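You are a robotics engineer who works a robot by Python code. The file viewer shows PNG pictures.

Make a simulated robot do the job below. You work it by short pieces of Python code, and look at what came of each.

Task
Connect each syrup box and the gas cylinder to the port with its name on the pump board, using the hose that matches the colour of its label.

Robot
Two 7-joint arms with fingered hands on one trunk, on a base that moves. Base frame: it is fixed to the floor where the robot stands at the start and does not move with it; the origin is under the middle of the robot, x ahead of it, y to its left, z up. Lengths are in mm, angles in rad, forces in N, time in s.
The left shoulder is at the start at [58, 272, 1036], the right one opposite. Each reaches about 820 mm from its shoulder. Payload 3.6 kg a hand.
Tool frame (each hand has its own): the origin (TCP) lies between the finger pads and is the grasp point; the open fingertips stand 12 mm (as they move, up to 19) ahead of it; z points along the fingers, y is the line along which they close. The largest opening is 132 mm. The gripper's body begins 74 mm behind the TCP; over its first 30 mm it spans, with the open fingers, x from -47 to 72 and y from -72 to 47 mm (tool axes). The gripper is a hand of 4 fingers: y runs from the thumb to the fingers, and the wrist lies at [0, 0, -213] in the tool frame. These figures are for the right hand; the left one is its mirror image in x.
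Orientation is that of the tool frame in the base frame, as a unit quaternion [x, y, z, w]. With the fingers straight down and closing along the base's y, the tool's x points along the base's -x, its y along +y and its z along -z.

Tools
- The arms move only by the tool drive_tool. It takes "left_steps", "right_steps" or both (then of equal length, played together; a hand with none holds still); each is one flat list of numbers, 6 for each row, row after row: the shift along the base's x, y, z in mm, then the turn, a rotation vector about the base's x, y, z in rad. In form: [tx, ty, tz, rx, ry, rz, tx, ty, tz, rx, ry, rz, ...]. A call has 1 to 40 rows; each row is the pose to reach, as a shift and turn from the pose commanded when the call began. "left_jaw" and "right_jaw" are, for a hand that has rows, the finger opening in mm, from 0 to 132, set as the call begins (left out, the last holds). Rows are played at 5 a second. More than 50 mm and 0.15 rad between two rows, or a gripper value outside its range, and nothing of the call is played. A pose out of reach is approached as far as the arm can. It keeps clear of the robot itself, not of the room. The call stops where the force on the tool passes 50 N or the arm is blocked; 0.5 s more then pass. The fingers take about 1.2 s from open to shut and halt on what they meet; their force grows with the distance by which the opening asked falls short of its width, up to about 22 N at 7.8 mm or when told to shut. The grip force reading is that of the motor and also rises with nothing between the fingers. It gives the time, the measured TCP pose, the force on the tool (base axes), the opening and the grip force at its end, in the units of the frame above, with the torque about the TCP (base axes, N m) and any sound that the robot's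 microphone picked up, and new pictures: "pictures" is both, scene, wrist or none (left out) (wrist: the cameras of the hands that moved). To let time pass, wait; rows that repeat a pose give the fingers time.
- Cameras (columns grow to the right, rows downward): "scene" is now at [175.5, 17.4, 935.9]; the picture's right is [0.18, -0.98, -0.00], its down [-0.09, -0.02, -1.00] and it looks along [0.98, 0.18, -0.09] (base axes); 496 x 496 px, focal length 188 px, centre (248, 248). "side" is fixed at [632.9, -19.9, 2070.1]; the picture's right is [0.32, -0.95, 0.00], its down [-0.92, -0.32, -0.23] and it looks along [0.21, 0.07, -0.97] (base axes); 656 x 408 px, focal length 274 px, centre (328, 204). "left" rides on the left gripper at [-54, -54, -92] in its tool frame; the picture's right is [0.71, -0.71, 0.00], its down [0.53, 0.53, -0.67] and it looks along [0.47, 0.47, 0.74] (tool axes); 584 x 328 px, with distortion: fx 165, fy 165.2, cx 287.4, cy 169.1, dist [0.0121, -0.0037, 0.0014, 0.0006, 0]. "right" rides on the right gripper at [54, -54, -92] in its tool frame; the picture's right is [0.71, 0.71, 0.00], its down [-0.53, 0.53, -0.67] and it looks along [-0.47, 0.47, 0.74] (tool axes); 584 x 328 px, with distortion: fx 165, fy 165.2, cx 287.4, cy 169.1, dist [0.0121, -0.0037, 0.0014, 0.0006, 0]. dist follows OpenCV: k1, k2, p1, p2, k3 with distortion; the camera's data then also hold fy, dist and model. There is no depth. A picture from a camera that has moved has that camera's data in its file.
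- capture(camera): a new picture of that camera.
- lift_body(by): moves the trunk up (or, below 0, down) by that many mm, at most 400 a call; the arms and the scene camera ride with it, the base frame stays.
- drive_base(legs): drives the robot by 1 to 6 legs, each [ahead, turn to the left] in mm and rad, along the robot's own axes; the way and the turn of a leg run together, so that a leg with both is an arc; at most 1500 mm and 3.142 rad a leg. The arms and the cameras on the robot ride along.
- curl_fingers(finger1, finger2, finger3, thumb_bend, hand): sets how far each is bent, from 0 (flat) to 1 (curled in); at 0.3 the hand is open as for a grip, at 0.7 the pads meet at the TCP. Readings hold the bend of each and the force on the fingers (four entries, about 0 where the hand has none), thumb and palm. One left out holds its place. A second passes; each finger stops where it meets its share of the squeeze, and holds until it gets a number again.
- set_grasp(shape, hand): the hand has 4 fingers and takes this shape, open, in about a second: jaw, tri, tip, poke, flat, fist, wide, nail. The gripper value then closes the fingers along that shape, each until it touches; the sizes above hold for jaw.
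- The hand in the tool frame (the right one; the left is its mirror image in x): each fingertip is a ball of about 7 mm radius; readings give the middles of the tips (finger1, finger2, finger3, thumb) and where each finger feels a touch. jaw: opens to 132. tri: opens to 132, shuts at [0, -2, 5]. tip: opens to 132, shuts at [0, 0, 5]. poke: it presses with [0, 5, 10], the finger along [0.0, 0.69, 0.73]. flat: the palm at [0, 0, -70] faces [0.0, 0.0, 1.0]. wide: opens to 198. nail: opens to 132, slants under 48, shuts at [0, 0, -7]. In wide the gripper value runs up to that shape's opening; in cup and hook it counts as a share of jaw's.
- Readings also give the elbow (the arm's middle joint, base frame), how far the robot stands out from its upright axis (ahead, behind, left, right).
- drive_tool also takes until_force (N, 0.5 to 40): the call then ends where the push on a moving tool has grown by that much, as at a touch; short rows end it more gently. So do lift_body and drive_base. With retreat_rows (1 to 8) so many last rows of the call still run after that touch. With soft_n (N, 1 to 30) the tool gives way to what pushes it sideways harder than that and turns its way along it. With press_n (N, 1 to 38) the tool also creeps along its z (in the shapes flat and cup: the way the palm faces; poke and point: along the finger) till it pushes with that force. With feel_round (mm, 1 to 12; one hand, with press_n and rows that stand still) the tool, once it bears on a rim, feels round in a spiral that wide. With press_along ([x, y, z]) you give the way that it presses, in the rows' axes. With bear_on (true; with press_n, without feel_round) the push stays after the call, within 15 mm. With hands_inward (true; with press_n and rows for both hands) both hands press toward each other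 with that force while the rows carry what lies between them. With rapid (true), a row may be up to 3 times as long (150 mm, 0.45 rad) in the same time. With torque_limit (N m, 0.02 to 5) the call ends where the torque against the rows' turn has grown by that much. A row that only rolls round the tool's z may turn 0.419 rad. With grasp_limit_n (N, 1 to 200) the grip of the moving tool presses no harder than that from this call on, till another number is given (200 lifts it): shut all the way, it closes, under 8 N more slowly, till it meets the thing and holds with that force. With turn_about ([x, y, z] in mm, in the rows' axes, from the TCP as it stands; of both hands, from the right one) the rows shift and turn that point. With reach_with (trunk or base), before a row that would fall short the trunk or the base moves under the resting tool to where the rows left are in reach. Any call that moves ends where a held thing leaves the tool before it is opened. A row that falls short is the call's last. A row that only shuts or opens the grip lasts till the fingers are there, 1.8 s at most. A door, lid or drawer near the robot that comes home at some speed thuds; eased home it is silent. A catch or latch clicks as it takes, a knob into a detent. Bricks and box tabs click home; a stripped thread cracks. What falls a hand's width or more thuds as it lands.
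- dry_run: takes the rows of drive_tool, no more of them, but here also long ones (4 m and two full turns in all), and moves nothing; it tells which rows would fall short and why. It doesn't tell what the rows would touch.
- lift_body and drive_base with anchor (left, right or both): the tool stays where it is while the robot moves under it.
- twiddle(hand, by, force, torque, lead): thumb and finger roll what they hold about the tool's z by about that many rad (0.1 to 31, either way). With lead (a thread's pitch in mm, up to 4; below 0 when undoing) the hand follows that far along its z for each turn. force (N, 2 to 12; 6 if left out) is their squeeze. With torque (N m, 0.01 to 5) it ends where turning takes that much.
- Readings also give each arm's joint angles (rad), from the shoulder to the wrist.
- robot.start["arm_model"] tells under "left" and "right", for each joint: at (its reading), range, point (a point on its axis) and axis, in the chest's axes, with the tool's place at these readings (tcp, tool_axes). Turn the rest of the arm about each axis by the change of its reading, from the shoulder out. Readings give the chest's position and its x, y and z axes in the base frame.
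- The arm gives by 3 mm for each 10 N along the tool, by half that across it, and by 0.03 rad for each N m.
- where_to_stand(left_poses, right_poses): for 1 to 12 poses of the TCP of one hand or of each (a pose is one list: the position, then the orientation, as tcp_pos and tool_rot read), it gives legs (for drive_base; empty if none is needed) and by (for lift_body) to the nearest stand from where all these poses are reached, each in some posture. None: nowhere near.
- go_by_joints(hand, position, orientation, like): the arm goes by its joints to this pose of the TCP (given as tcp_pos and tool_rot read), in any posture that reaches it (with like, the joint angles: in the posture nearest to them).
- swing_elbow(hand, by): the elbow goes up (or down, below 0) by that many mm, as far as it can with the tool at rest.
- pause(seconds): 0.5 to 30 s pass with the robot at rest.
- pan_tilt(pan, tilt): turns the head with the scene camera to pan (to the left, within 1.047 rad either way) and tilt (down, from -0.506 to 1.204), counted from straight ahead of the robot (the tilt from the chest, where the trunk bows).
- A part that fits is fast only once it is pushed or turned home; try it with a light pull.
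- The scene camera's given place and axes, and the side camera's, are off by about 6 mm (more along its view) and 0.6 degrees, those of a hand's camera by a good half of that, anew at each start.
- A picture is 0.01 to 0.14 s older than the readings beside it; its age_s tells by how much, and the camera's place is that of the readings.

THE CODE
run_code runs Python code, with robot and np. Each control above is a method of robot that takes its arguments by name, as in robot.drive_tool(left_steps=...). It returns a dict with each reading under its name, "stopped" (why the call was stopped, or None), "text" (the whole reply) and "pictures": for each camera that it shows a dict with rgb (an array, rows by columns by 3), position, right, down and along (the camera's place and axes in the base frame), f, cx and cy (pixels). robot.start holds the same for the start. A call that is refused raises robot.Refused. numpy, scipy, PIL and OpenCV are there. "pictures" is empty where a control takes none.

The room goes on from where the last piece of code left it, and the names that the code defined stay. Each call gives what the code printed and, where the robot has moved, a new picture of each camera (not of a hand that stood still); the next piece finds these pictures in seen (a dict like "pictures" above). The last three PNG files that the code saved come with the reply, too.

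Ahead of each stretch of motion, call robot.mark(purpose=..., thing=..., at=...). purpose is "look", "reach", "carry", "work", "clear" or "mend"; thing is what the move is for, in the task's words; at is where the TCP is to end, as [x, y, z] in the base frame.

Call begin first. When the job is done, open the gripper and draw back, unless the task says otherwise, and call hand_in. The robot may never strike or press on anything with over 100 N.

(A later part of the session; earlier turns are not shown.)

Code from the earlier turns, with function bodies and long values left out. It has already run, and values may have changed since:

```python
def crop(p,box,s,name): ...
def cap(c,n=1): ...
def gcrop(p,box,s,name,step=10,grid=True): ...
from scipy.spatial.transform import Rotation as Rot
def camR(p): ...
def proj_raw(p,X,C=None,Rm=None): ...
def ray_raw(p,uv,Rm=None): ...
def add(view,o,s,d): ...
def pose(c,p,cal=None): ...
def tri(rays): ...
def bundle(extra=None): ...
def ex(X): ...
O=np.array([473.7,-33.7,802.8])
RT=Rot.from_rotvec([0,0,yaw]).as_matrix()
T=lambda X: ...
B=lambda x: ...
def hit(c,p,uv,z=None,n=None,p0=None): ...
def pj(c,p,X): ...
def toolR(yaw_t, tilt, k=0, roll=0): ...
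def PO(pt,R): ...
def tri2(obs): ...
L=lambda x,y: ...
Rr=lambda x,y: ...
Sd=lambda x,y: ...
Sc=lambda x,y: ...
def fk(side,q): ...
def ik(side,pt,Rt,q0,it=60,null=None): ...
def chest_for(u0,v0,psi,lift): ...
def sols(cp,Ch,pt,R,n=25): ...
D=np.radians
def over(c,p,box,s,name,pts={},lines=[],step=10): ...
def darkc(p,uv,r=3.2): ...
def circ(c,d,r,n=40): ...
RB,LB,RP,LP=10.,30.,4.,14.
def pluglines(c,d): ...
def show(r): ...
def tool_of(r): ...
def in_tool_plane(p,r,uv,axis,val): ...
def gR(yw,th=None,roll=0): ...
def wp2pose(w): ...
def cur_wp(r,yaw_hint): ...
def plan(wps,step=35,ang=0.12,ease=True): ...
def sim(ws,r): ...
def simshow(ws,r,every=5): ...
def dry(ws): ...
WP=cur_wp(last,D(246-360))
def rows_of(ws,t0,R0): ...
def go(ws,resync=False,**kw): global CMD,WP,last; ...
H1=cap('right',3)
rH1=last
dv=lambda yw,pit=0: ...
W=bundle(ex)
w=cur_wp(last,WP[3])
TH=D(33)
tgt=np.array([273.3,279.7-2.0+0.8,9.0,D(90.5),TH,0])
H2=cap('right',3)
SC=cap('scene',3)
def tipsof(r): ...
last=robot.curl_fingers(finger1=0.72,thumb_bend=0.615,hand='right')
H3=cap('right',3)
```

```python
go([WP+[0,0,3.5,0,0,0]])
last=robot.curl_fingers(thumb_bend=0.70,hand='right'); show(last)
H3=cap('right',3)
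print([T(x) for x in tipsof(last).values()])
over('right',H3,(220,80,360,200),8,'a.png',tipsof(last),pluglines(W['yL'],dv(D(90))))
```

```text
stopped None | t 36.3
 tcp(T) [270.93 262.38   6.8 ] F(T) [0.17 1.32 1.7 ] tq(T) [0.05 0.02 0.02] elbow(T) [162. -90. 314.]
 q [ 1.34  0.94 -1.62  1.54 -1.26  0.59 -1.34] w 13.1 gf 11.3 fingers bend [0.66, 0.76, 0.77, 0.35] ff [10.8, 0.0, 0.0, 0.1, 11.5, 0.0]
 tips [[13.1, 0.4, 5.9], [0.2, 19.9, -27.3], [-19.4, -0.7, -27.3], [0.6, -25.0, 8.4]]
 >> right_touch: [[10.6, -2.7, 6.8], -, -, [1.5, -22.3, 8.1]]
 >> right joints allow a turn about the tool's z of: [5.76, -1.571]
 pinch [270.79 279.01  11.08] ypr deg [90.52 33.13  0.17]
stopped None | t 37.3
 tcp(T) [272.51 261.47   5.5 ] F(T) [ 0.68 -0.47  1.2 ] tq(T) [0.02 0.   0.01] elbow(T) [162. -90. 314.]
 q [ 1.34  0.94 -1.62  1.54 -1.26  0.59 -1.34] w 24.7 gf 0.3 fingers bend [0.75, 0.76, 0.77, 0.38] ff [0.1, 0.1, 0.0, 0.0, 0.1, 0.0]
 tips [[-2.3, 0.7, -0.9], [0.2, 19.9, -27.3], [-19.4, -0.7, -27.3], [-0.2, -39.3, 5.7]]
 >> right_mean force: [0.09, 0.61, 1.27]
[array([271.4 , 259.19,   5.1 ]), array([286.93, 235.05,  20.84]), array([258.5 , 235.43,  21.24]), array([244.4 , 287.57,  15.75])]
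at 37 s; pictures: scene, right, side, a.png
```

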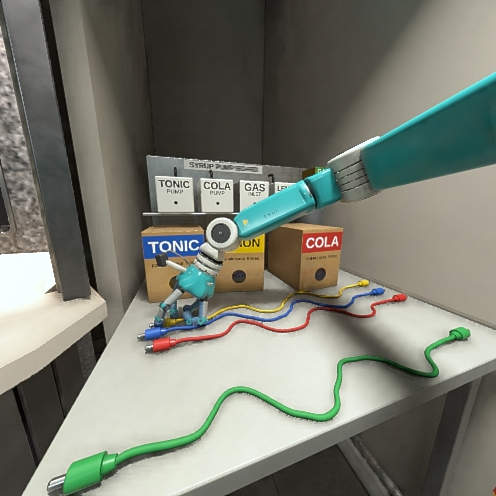

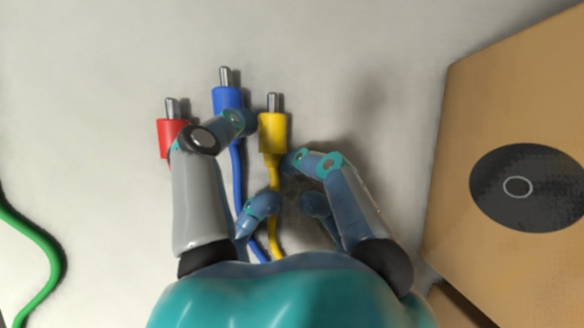

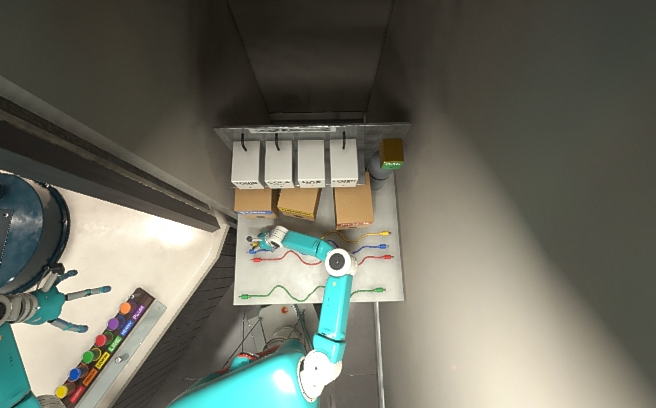

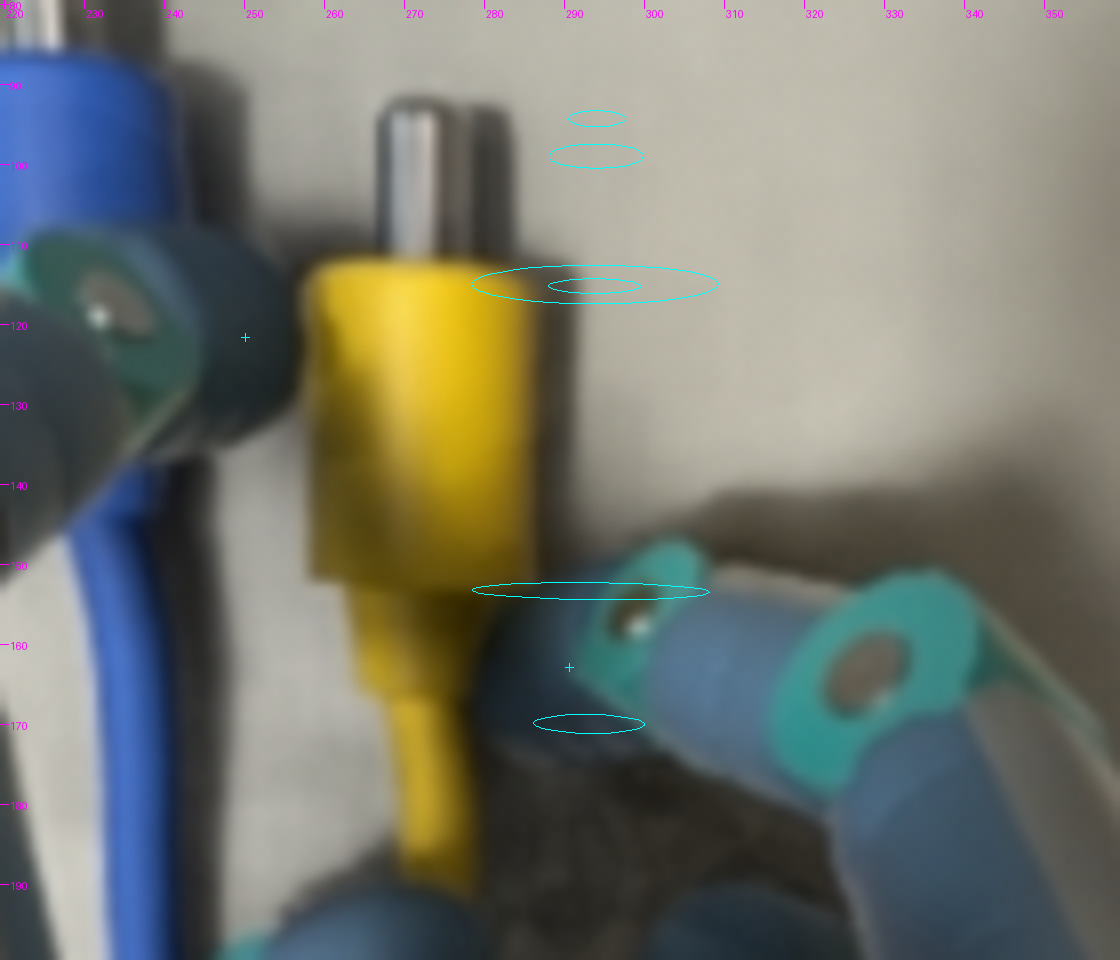

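```python
last=robot.curl_fingers(finger1=0.54,thumb_bend=0.53,hand='right'); show(last)
go(plan([WP,WP+[-11,1,-1.5,0,0,0]],step=3,ease=False))
H3=cap('right',3)
print([T(x) for x in tipsof(last).values()])
def plugmeas(p,uvf,uvr,z):
    a=hit('right',p,uvf,z=O[2]+z); b=hit('right',p,uvr,z=O[2]+z); d=T(a)-T(b)
    return T((a+b)/2),np.degrees(np.arctan2(d[1],d[0])),np.linalg.norm(d)
over('right',H3,(220,80,360,200),8,'a.png',tipsof(last),[])
```

```text
stopped None | t 38.7
 tcp(T) [272.49 261.69   5.4 ] F(T) [-0.42  0.58  0.  ] tq(T) [ 0.    0.   -0.01] elbow(T) [162. -90. 314.]
 q [ 1.34  0.93 -1.62  1.54 -1.26  0.59 -1.34] w 18.3 gf 0.1 fingers bend [0.64, 0.76, 0.77, 0.54] ff [0.0, 0.1, 0.0, 0.0, 0.0, 0.0]
 tips [[17.5, -0.8, 2.7], [0.2, 19.9, -27.3], [-19.4, -0.7, -27.3], [0.4, -28.4, 2.0]]
 >> right_mean force: [-0.19, -0.2, 0.17]
stopped None | t 40.0
 tcp(T) [261.74 262.06   6.4 ] F(T) [0.23 0.34 0.2 ] tq(T) [-0.02 -0.02 -0.02] elbow(T) [164. -91. 316.]
 q [ 1.35  0.94 -1.64  1.59 -1.3   0.57 -1.28] w 31.5 gf 0.0 fingers bend [0.54, 0.76, 0.77, 0.53] ff [0.0, 0.0, 0.0, 0.0, 0.0, 0.0]
 tips [[33.5, 0.1, 5.1], [0.2, 19.9, -27.3], [-19.4, -0.7, -27.3], [-0.1, -33.0, 5.5]]
 >> right joints allow a turn about the tool's z of: [5.76, -1.745]
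 pinch [261.64 278.71  10.6 ] ypr deg [90.42 32.84  0.27]
[array([285.37, 284.85,  14.81]), array([276.22, 235.66,  21.72]), array([247.79, 236.05,  22.23]), array([238.21, 284.42,  14.5 ])]
at 40 s; pictures: scene, right, side, a.png
```

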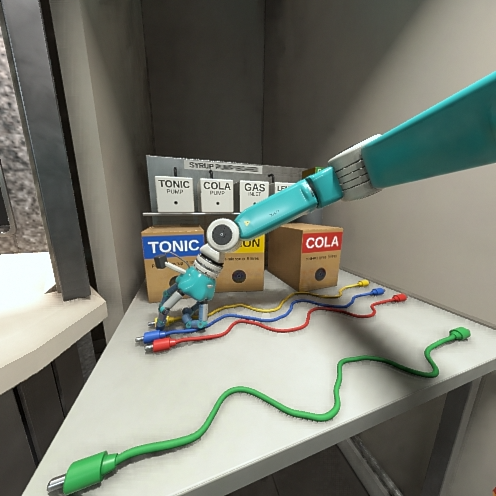

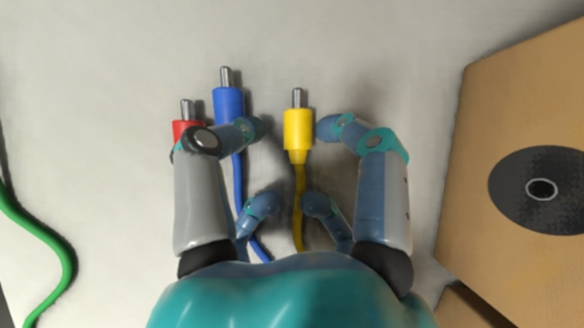

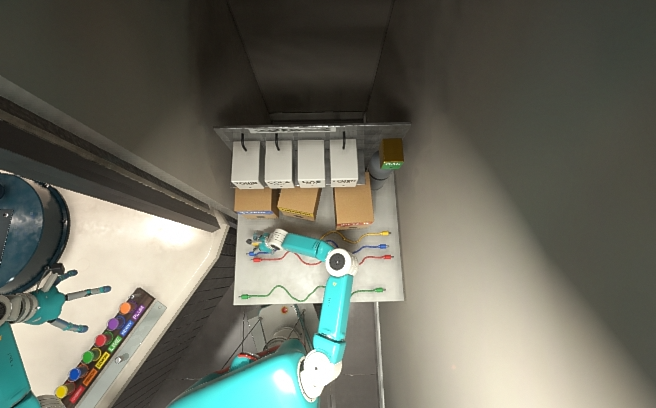

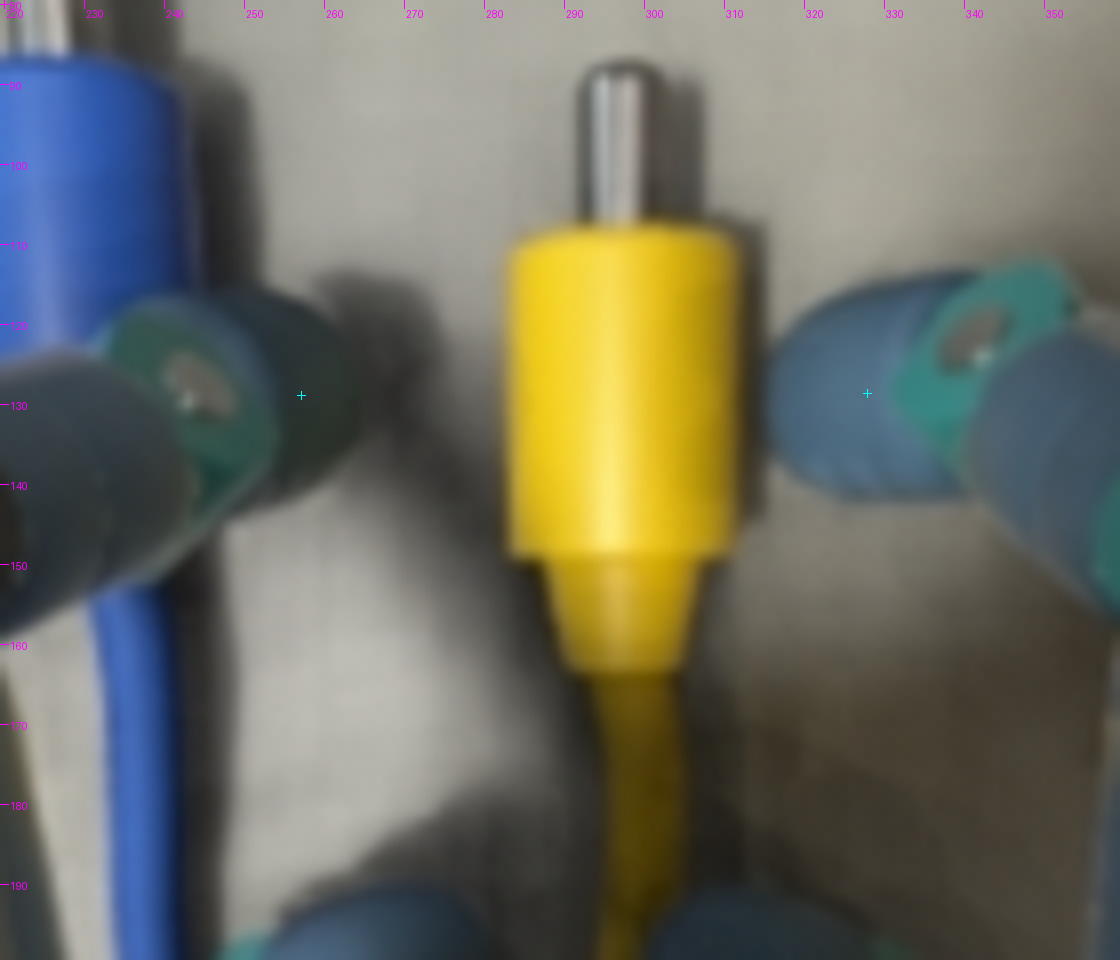

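```python
print(plugmeas(H3,(297.4,109.5),(297,148.8),9))
go([WP+[3,3.5,-1.2,0,0,0]])
last=robot.curl_fingers(finger1=0.72,thumb_bend=0.63,hand='right'); show(last)
H3=cap('right',3)
print([T(x) for x in tipsof(last).values()])
over('right',H3,(220,80,360,200),8,'a.png',tipsof(last),[])
```

```text
(array([264.9 , 284.93,   9.  ]), np.float64(90.33151751009882), np.float64(26.787067619538252))
stopped None | t 40.6
 tcp(T) [264.37 265.68   4.6 ] F(T) [0.67 0.07 1.2 ] tq(T) [-0.07  0.03  0.02] elbow(T) [161. -87. 313.]
 q [ 1.35  0.93 -1.64  1.56 -1.29  0.58 -1.3 ] w 32.8 gf 0.0 fingers bend [0.54, 0.76, 0.77, 0.53] ff [0.0, 0.0, 0.1, 0.0, 0.1, 0.0]
 tips [[33.5, 0.1, 5.1], [0.2, 19.9, -27.3], [-19.4, -0.7, -27.3], [0.2, -35.4, 5.0]]
 >> right joints allow a turn about the tool's z of: [5.76, -1.745]
 pinch [264.24 282.32   8.81] ypr deg [90.48 32.86  0.25]
stopped None | t 41.9
 tcp(T) [264.75 266.71   4.1 ] F(T) [-0.8  -0.13  2.7 ] tq(T) [-0.02 -0.02 -0.05] elbow(T) [160. -88. 314.]
 q [ 1.35  0.93 -1.64  1.56 -1.29  0.58 -1.29] w 14.1 gf 5.3 fingers bend [0.58, 0.76, 0.77, 0.64] ff [6.1, 0.0, 0.0, 0.0, 4.8, 0.1]
 tips [[23.5, 0.3, 10.3], [0.2, 19.9, -27.3], [-19.4, -0.7, -27.3], [0.3, -16.3, 3.3]]
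 >> right_mean force: [0.22, -0.14, 1.39]
 >> right_touch: [[20.5, -1.9, 10.9], -, -, [3.7, -12.4, 3.2]]
[array([281.38, 286.24,   4.4 ]), array([279.23, 240.29,  19.39]), array([250.8 , 240.6 ,  19.79]), array([253.32, 278.23,   7.73])]
at 42 s; pictures: scene, right, side, a.png
```

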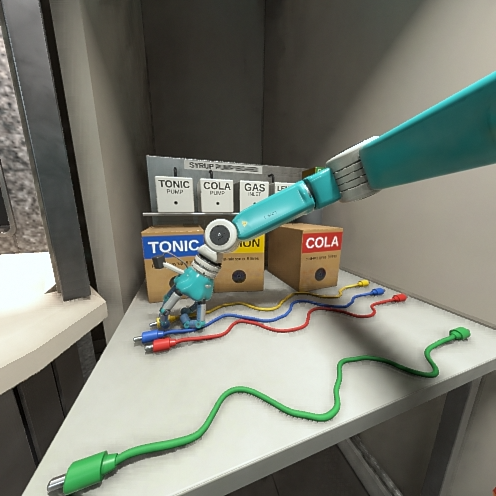

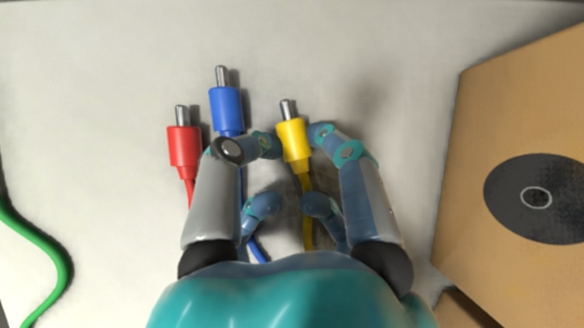

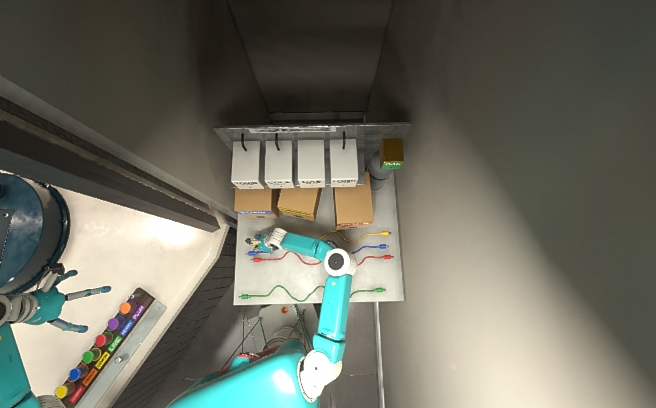

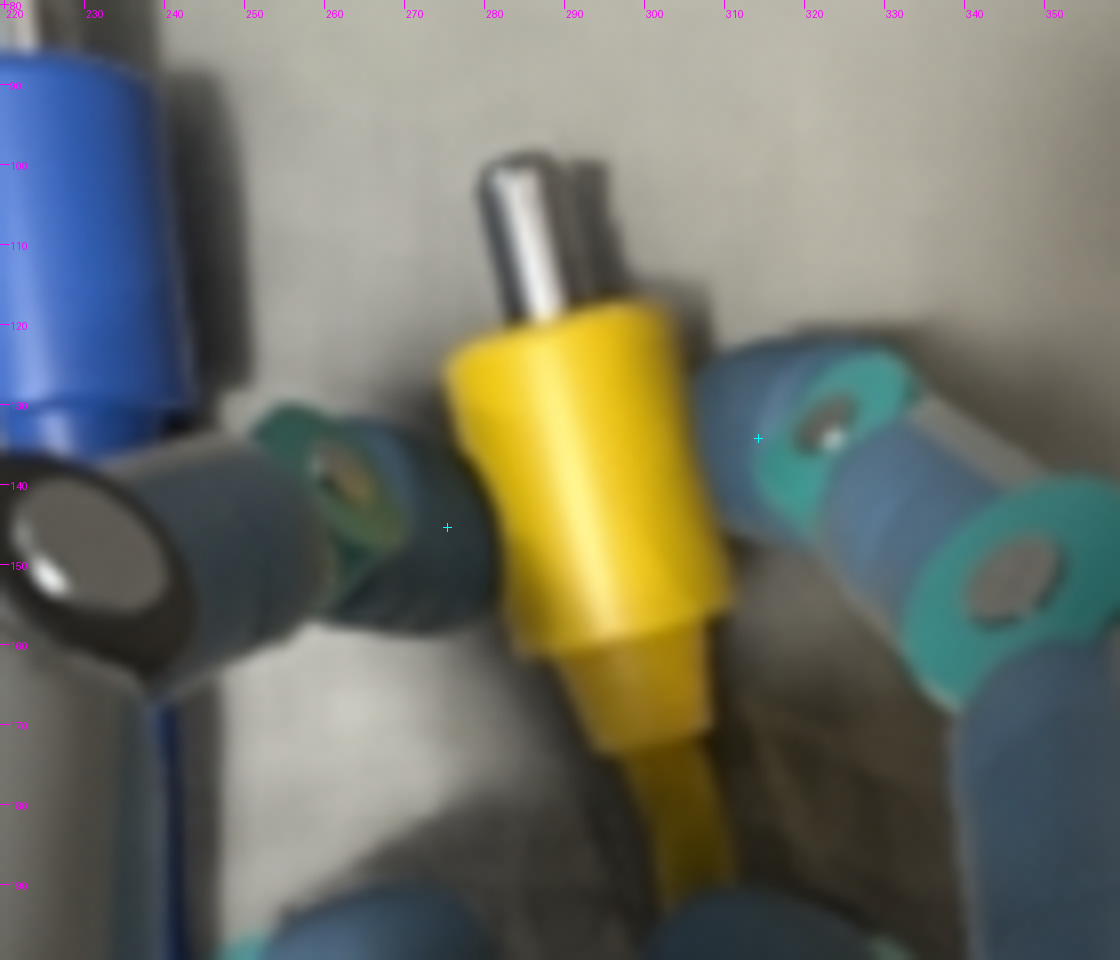

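```python
robot.mark(purpose='carry',thing='left plug of the yellow hose to the LEMON box',at=list(W['bL']))
go(plan([WP,WP+[6,-8,40,0,0,0]],step=10))
H4=cap('right',3); SC=cap('scene',4)
print([T(x) for x in tipsof(last).values()])
over('right',H4,(220,80,360,200),8,'a.png',tipsof(last),[])
over('scene',SC,(140,270,220,340),13,'b.png',tipsof(last),[])
```

```text
stopped None | t 43.7
 tcp(T) [270.75 257.32  43.7 ] F(T) [-0.46  0.49  0.1 ] tq(T) [-0.01  0.   -0.02] elbow(T) [ 161. -102.  333.]
 q [ 1.4   0.99 -1.6   1.61 -1.25  0.65 -1.3 ] w 14.2 gf 4.8 fingers bend [0.58, 0.76, 0.77, 0.64] ff [5.0, 0.1, 0.0, 0.0, 5.2, 0.1]
 tips [[23.5, 0.3, 10.3], [0.2, 19.9, -27.3], [-19.4, -0.7, -27.3], [-0.1, -14.2, -0.1]]
 >> right_touch: [[19.8, -2.6, 9.5], -, -, [4.2, -12.0, 3.9]]
 >> right joints allow a turn about the tool's z of: [5.585, -1.745]
 pinch [270.59 273.96  47.95] ypr deg [90.58 33.03  0.01]
[array([287.39, 276.86,  44.  ]), array([285.24, 230.91,  58.99]), array([256.81, 231.22,  59.39]), array([260.56, 265.53,  49.22])]
at 44 s; pictures: scene, right, side, a.png, b.png
```

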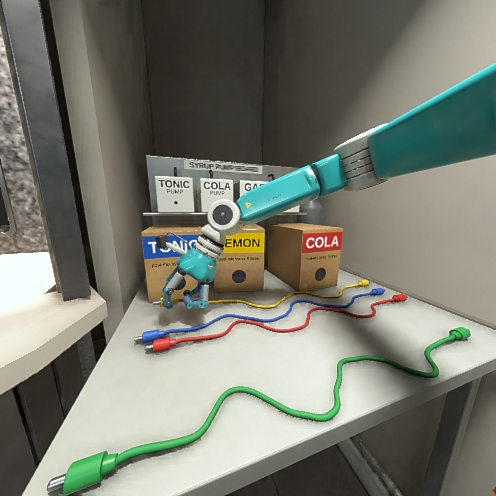

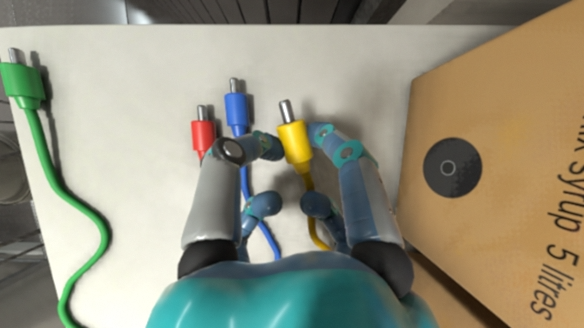

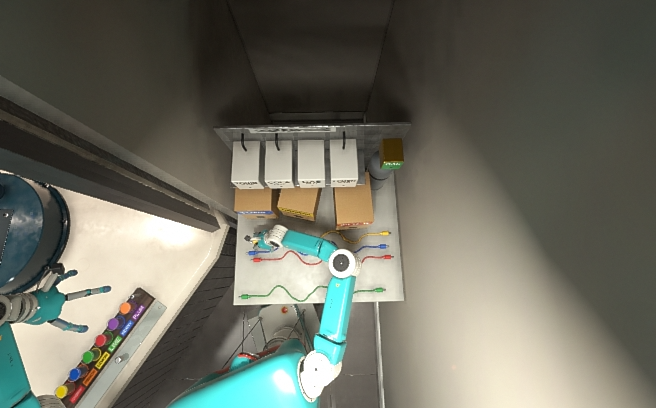

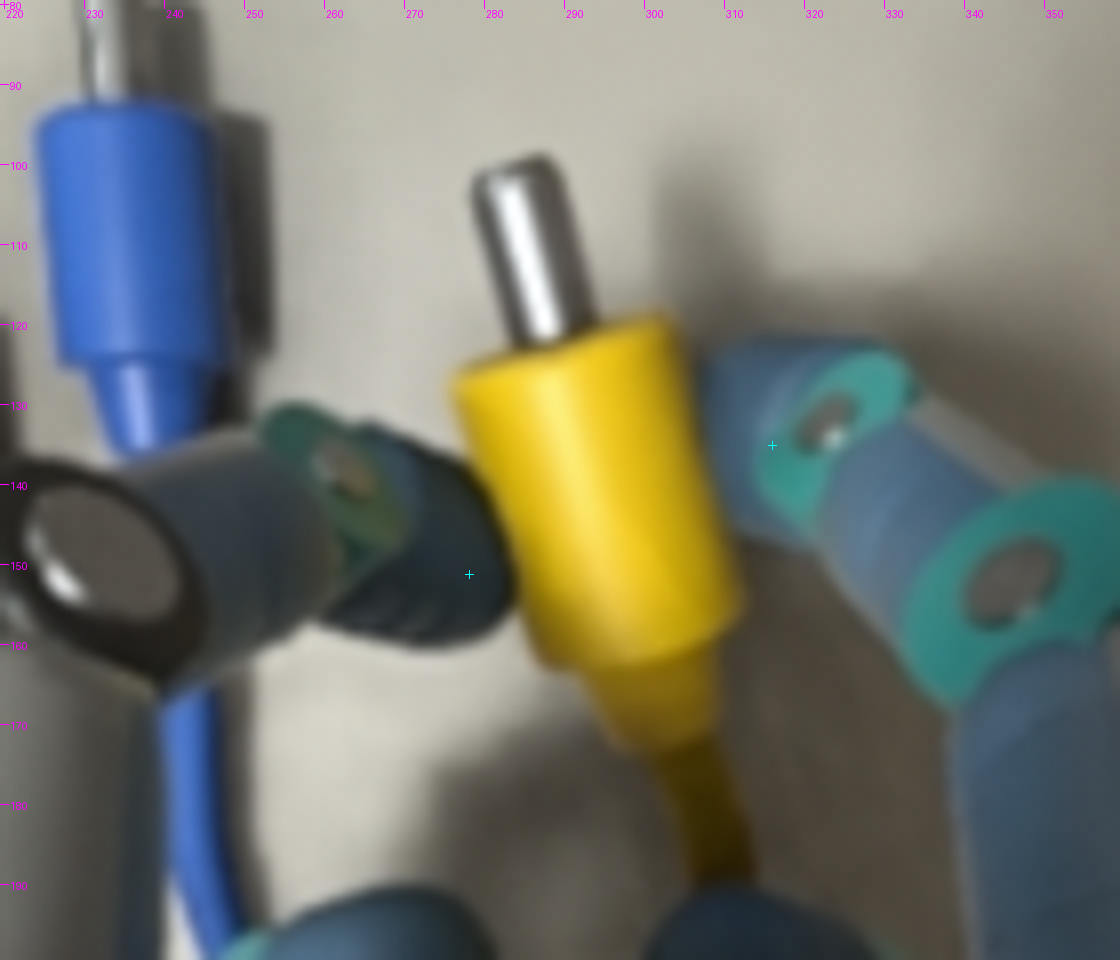

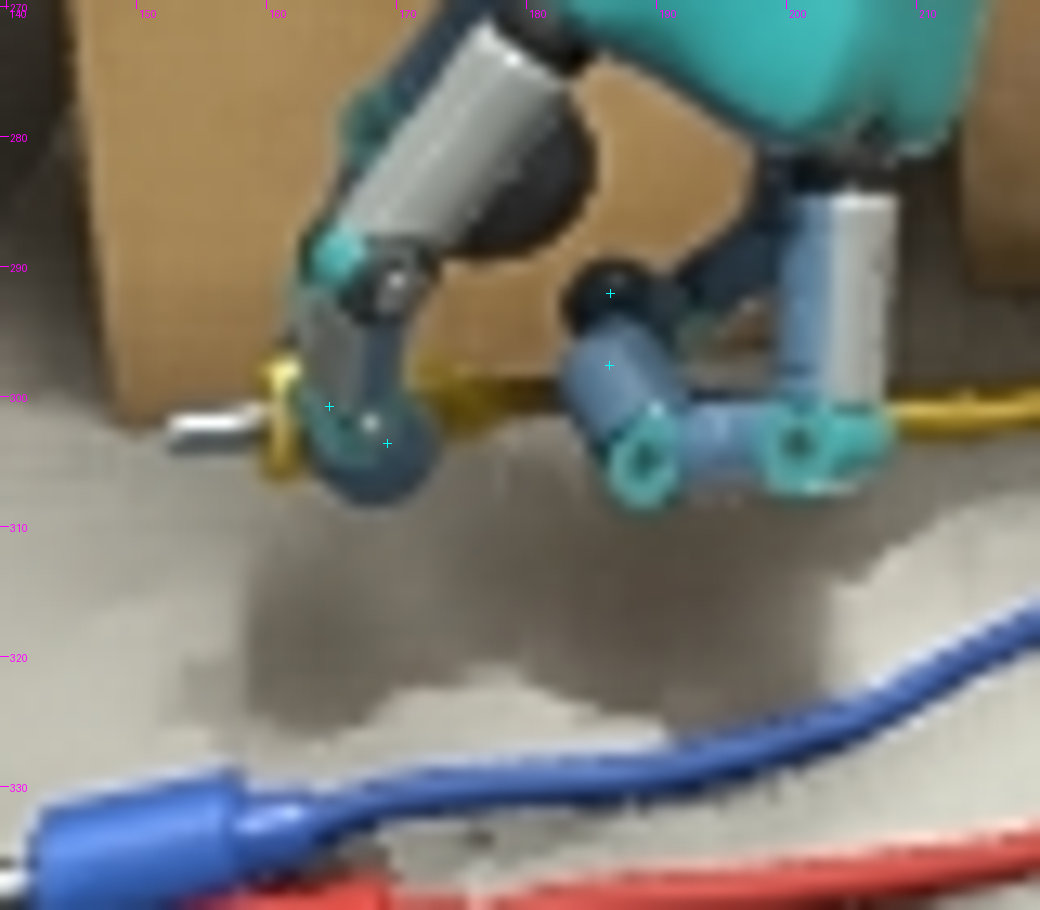

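```python
hc=lambda p,x,y,o=(220,80),s=8:('right',p,(o[0]+x/s,o[1]+y/s))
sc=lambda p,x,y,o,s:('scene',p,(o[0]+x/s,o[1]+y/s))
o=(140,270)
tip,e1=tri2([hc(H4,515,168),sc(SC,168,431,o,13)])
fr,e2=tri2([hc(H4,562,348),sc(SC,266,419,o,13)])
re,e3=tri2([hc(H4,665,738),sc(SC,512,399,o,13)])
print(T(tip),T(fr),T(re),e1,e2,e3,np.linalg.norm(tip-fr),np.linalg.norm(fr-re))
d=(tip-re)/np.linalg.norm(tip-re); dT=d@RT; print('yaw',np.degrees(np.arctan2(dT[1],dT[0])),'pitch',np.degrees(np.arcsin(dT[2])))
RB=10.;LB=26.5;LP=14.
def pluglines(c,d):
    return [circ(c+d*LB/2,d,RB),circ(c-d*LB/2,d,RB),circ(c+d*(LB/2+LP),d,RP*0.75),circ(c+d*(LB/2+LP-1.5),d,RP),circ(c+d*LB/2,d,RP),circ(c-d*(LB/2+10),d,4.8)]
c=tip-d*(LP+LB/2)
over('right',H4,(220,80,360,200),8,'a.png',{},pluglines(c,d))
over('scene',SC,(140,285,200,320),18,'b.png',{},pluglines(c,d))
```

```text
[264.53 297.54  54.57] [268.41 284.07  52.47] [278.56 248.96  44.83] [0.2, 0.2] [0.2, 0.2] [1.4, 1.4] 14.173195704916147 37.34605264638007
yaw 106.10293968420986 pitch 10.902850757342469
at 44 s; pictures: a.png, b.png
```

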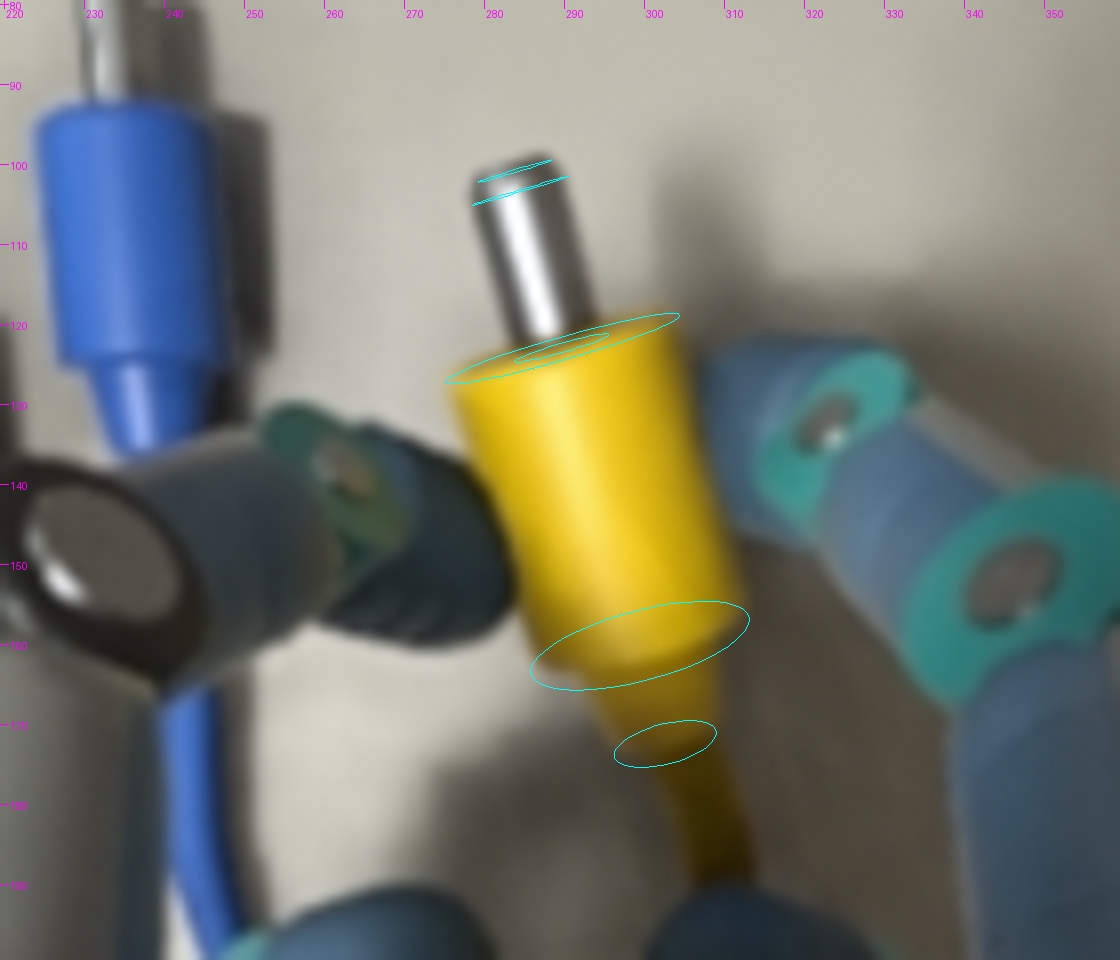

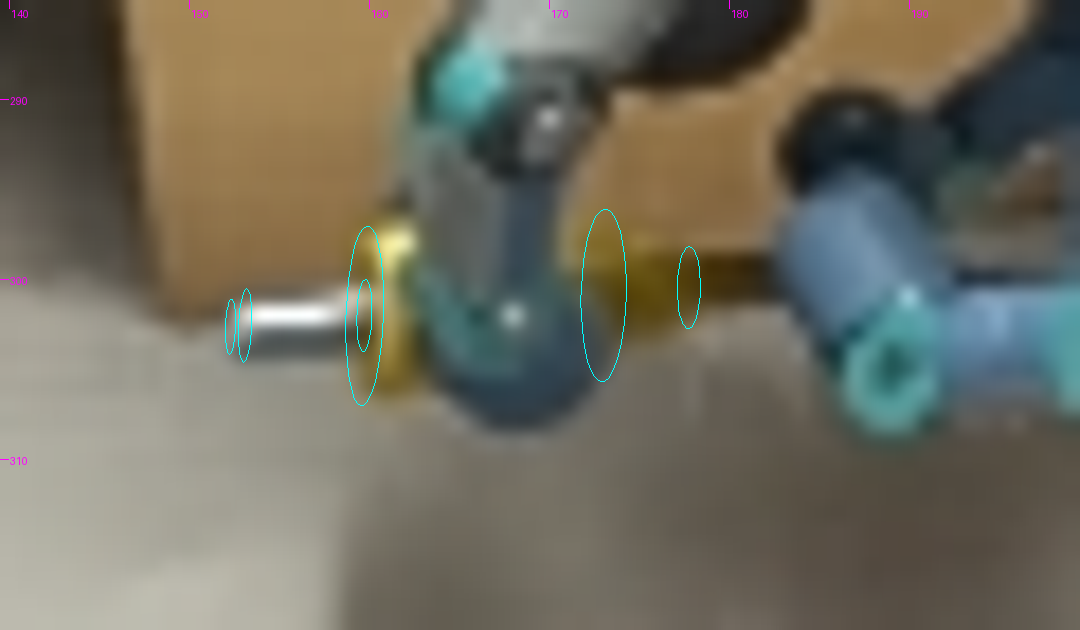

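```python
t,Rt=tool_of(last)
cT=Rt.T@(c-t); dTl=Rt.T@d
pipT=in_tool_plane(H4,last,(232.5,147.5),0,7); pipT[0]=0
pip1=in_tool_plane(H4,last,(346.4,152.5),1,-6); pip1[1]=0
dipT=in_tool_plane(H4,last,(262.8,138.6),0,6); dipT[0]=0
print('plug centre (tool)',cT,'dir',dTl,'PIPs',pipT,pip1,dipT)
camc=np.array([93.8*.7071,-93.8*.7071,-99]); side=np.array([.7071,.7071,0])
for th in(33,38,42,46):
    R=gR(0,D(th)); dd=dv(D(15.5)); f=lambda x:float((R.apply(x-cT))@dd-LB/2)
    print(th,'thumb PIP %.1f f1 PIP %.1f cam %.1f %.1f'%(f(pipT)+9,f(pip1)+9,f(camc+10*side),f(camc-10*side)))
nL=D(-12.8); hole=T(W['bL'])
pre=np.r_[hole[:2]-(24+25)*np.array([np.cos(nL),np.sin(nL)]),45,nL-D(15.5),D(42),0]
ws=plan([WP,[290,190,55,D(35),D(37),0],pre],step=25,ang=0.11)
o=simshow(ws,last,4); dry(ws)
```

```text
plug centre (tool) [11.75 -9.85  3.11] dir [ 0.45 -0.82  0.36] PIPs [  0.   -45.95 -34.21] [ 39.37   0.   -30.85] [  0.   -31.86 -10.02]
33 thumb PIP -0.9 f1 PIP -19.0 cam -5.7 -0.3
38 thumb PIP -4.3 f1 PIP -21.9 cam -16.5 -11.2
42 thumb PIP -6.9 f1 PIP -24.2 cam -25.2 -19.8
46 thumb PIP -9.6 f1 PIP -26.5 cam -33.8 -28.4
0 [271. 272.  49.] [ 1.41  1.01 -1.62  1.63 -1.29  0.61 -1.23] err0.000 elbow [ 160. -104.  338.] wrist [267. 139. 223.]
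4 [278. 233.  53.] [ 1.51  1.12 -1.8   1.89 -1.97  0.48 -0.18] err0.000 elbow [ 149. -131.  370.] wrist [216. 110. 223.]
8 [288. 196.  55.] [ 1.36  1.17 -1.64  2.05 -2.4   0.82  0.48] err0.000 elbow [ 142. -153.  345.] wrist [176. 106. 220.]
12 [301. 158.  54.] [ 1.3   1.12 -1.57  2.08 -2.51  1.17  0.9 ] err0.000 elbow [ 146. -145.  326.] wrist [157. 122. 214.]
16 [319. 121.  50.] [ 1.28  1.02 -1.53  1.99 -2.47  1.46  1.19] err0.000 elbow [ 154. -120.  309.] wrist [167. 149. 205.]
20 [333.  94.  45.] [ 1.27  0.94 -1.5   1.84 -2.4   1.61  1.35] err0.000 elbow [ 159. -100.  297.] wrist [194. 169. 197.]
every row is in reach
right fingertips at the last pose, as now bent (base frame): [[754.0, 155.0, 844.0], [707.0, 164.0, 851.0], [712.0, 191.0, 852.0], [747.0, 182.0, 847.0]]
at 44 s; pictures: scene, side
```

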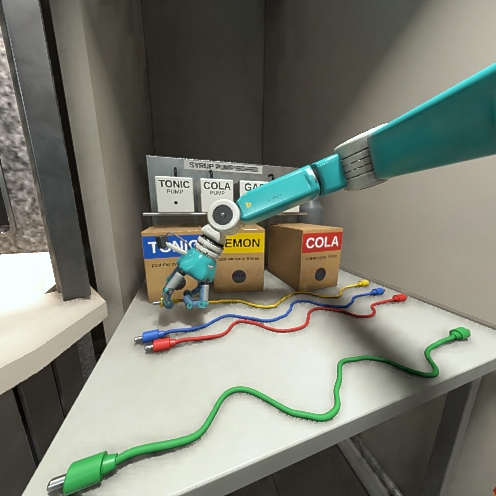

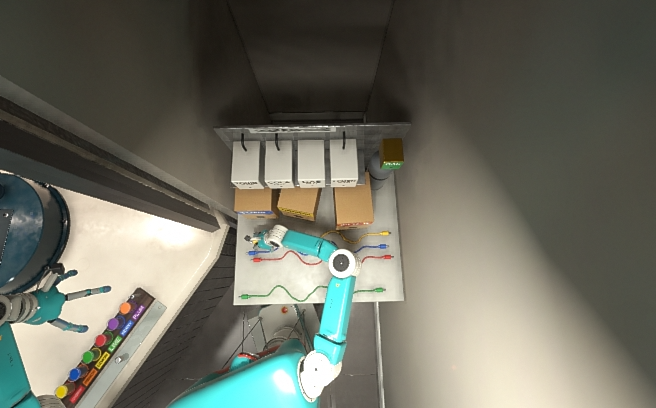

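```python
pre[4]=D(39)
go(plan([WP,[290,190,55,D(35),D(36),0],pre],step=25,ang=0.11))
H5=cap('right',3); SC=cap('scene',4)
t,Rt=tool_of(last)
ln=pluglines(t+Rt@cT,Rt@dTl)+[circ(W['bL'],dv(nL),20.5),circ(W['bL'],dv(nL),4.5)]
over('right',H5,(220,40,360,190),7,'a.png',tipsof(last),ln)
over('scene',SC,(200,240,280,320),13,'b.png',{},ln)
```

```text
stopped None | t 48.3
 tcp(T) [319.6  101.29  38.5 ] F(T) [-0.17  0.7  -0.7 ] tq(T) [-0.02 -0.02  0.  ] elbow(T) [ 159. -107.  305.]
 q [ 1.28  0.97 -1.49  1.84 -2.33  1.57  1.33] w 14.1 gf 5.1 fingers bend [0.58, 0.76, 0.77, 0.64] ff [4.4, 0.0, 0.0, 0.0, 4.9, 0.1]
 tips [[23.5, 0.3, 10.3], [0.2, 19.9, -27.3], [-19.4, -0.7, -27.3], [-0.1, -14.2, -0.1]]
 >> right_touch: [[20.4, -2.5, 8.4], -, -, [3.6, -12.1, 3.6]]
 >> right joints allow a turn about the tool's z of: [2.094, -4.712]
 pinch [333.77  93.65  44.46] ypr deg [-28.37  39.01  -0.14]
at 48 s; pictures: scene, right, side, a.png, b.png
```

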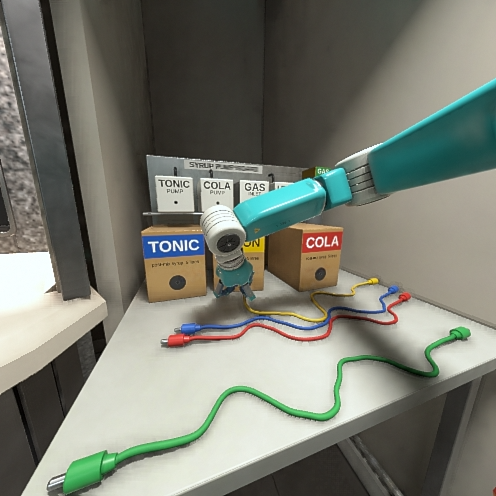

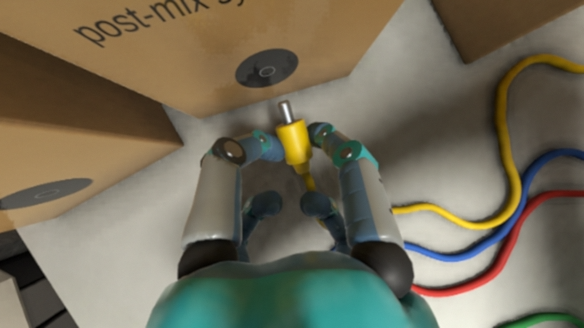

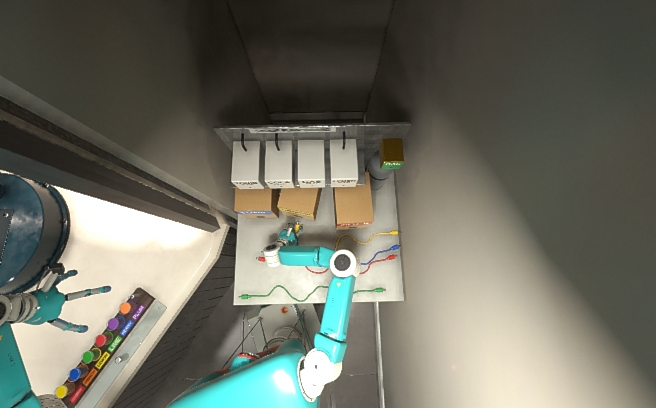

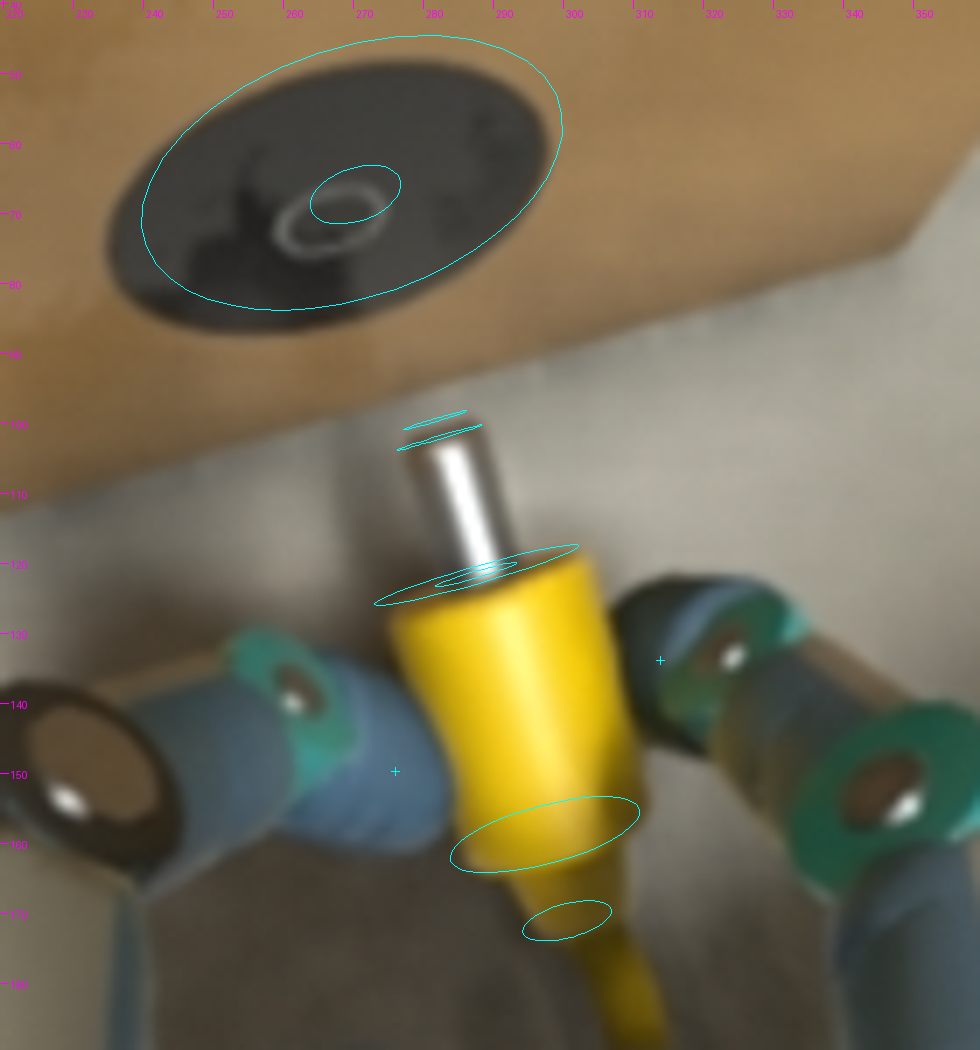

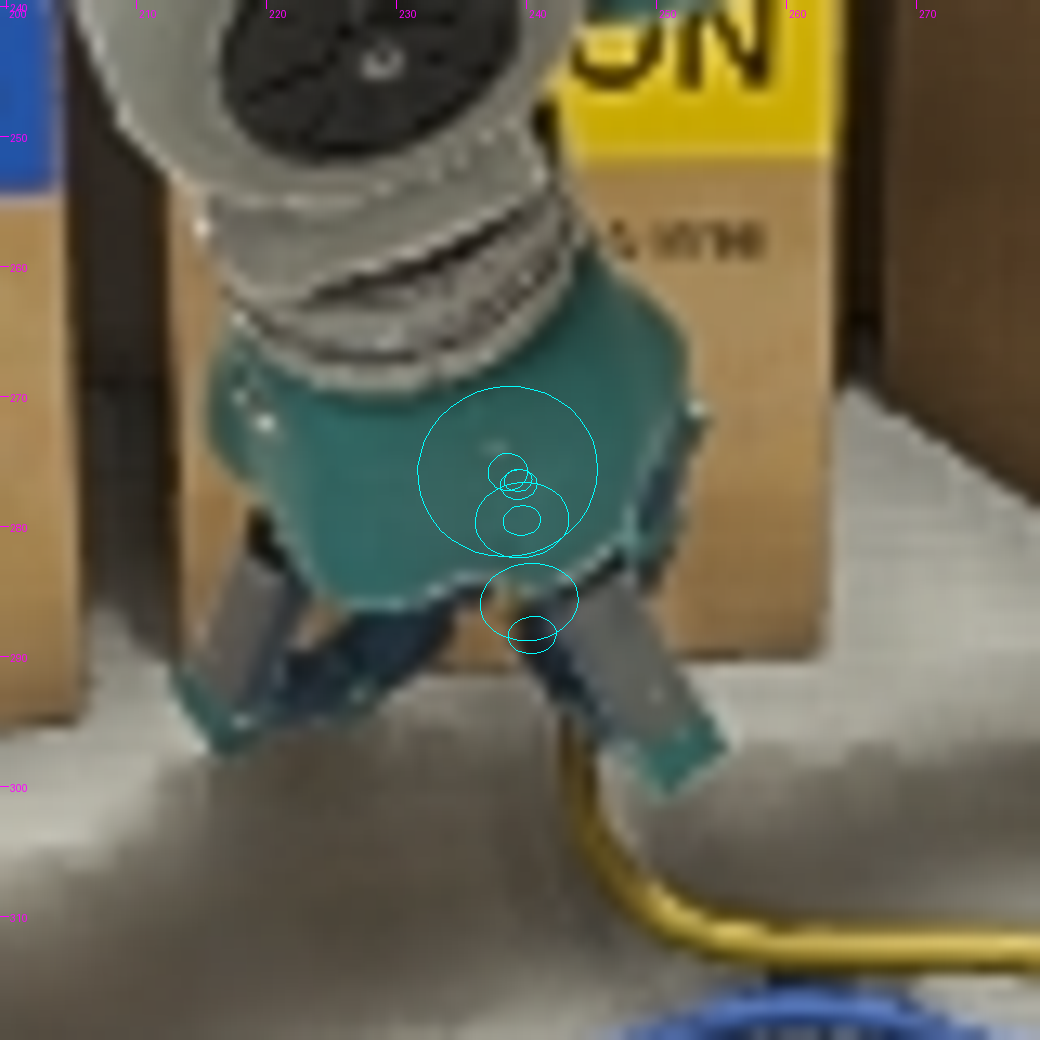

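```python
p0=robot.start['pictures']['right']; t0=np.array(robot.start['right_tcp_pos']); R0=Rot.from_quat(robot.start['right_tool_rot']).as_matrix()
CT=np.array([54,-54,-92.]); 
ax=np.array([[.7071,.7071,0],[-.5257,.5257,.6688],[-.4729,.4729,.7435]]).T; RC=Rot.from_matrix(ax).as_matrix()
print(R0.T@(p0['position']-t0)); print((R0.T@camR(p0)).round(4).tolist())
for p,rr in((H1,rH1),(H5,last)):
    t,Rt=tool_of(rr); print(Rt.T@(p['position']-t),Rot.from_matrix((Rt@RC).T@camR(p)).as_rotvec()*1000)
CT=R0.T@(p0['position']-t0)
def tool_cam(p):
    Rt=camR(p)@RC.T; return p['position']-Rt@CT,Rt
H5=cap('right',6)
def zoom(p,box,s,name,gam=1.0):
    q=dict(p); q['rgb']=(255*(p['rgb']/255.)**gam).astype(np.uint8); gcrop(q,box,s,name,5)
zoom(H5,(260,90,325,185),12,'a.png',0.7); zoom(H4,(260,90,325,185),12,'b.png',0.7); zoom(H5,(170,35,370,130),7,'c.png',0.7)
```

```text
[ 53.8 -56.7 -92.1]
[[0.7068, -0.5261, -0.473], [0.7074, 0.5249, 0.4733], [-0.0007, -0.6691, 0.7432]]
[ 53.53 -53.06 -91.54] [-729.83   -2.07   -0.27]
[ 54.57 -53.48 -92.92] [-733.95   -3.57   -0.4 ]
at 48 s; pictures: a.png, b.png, c.png
```

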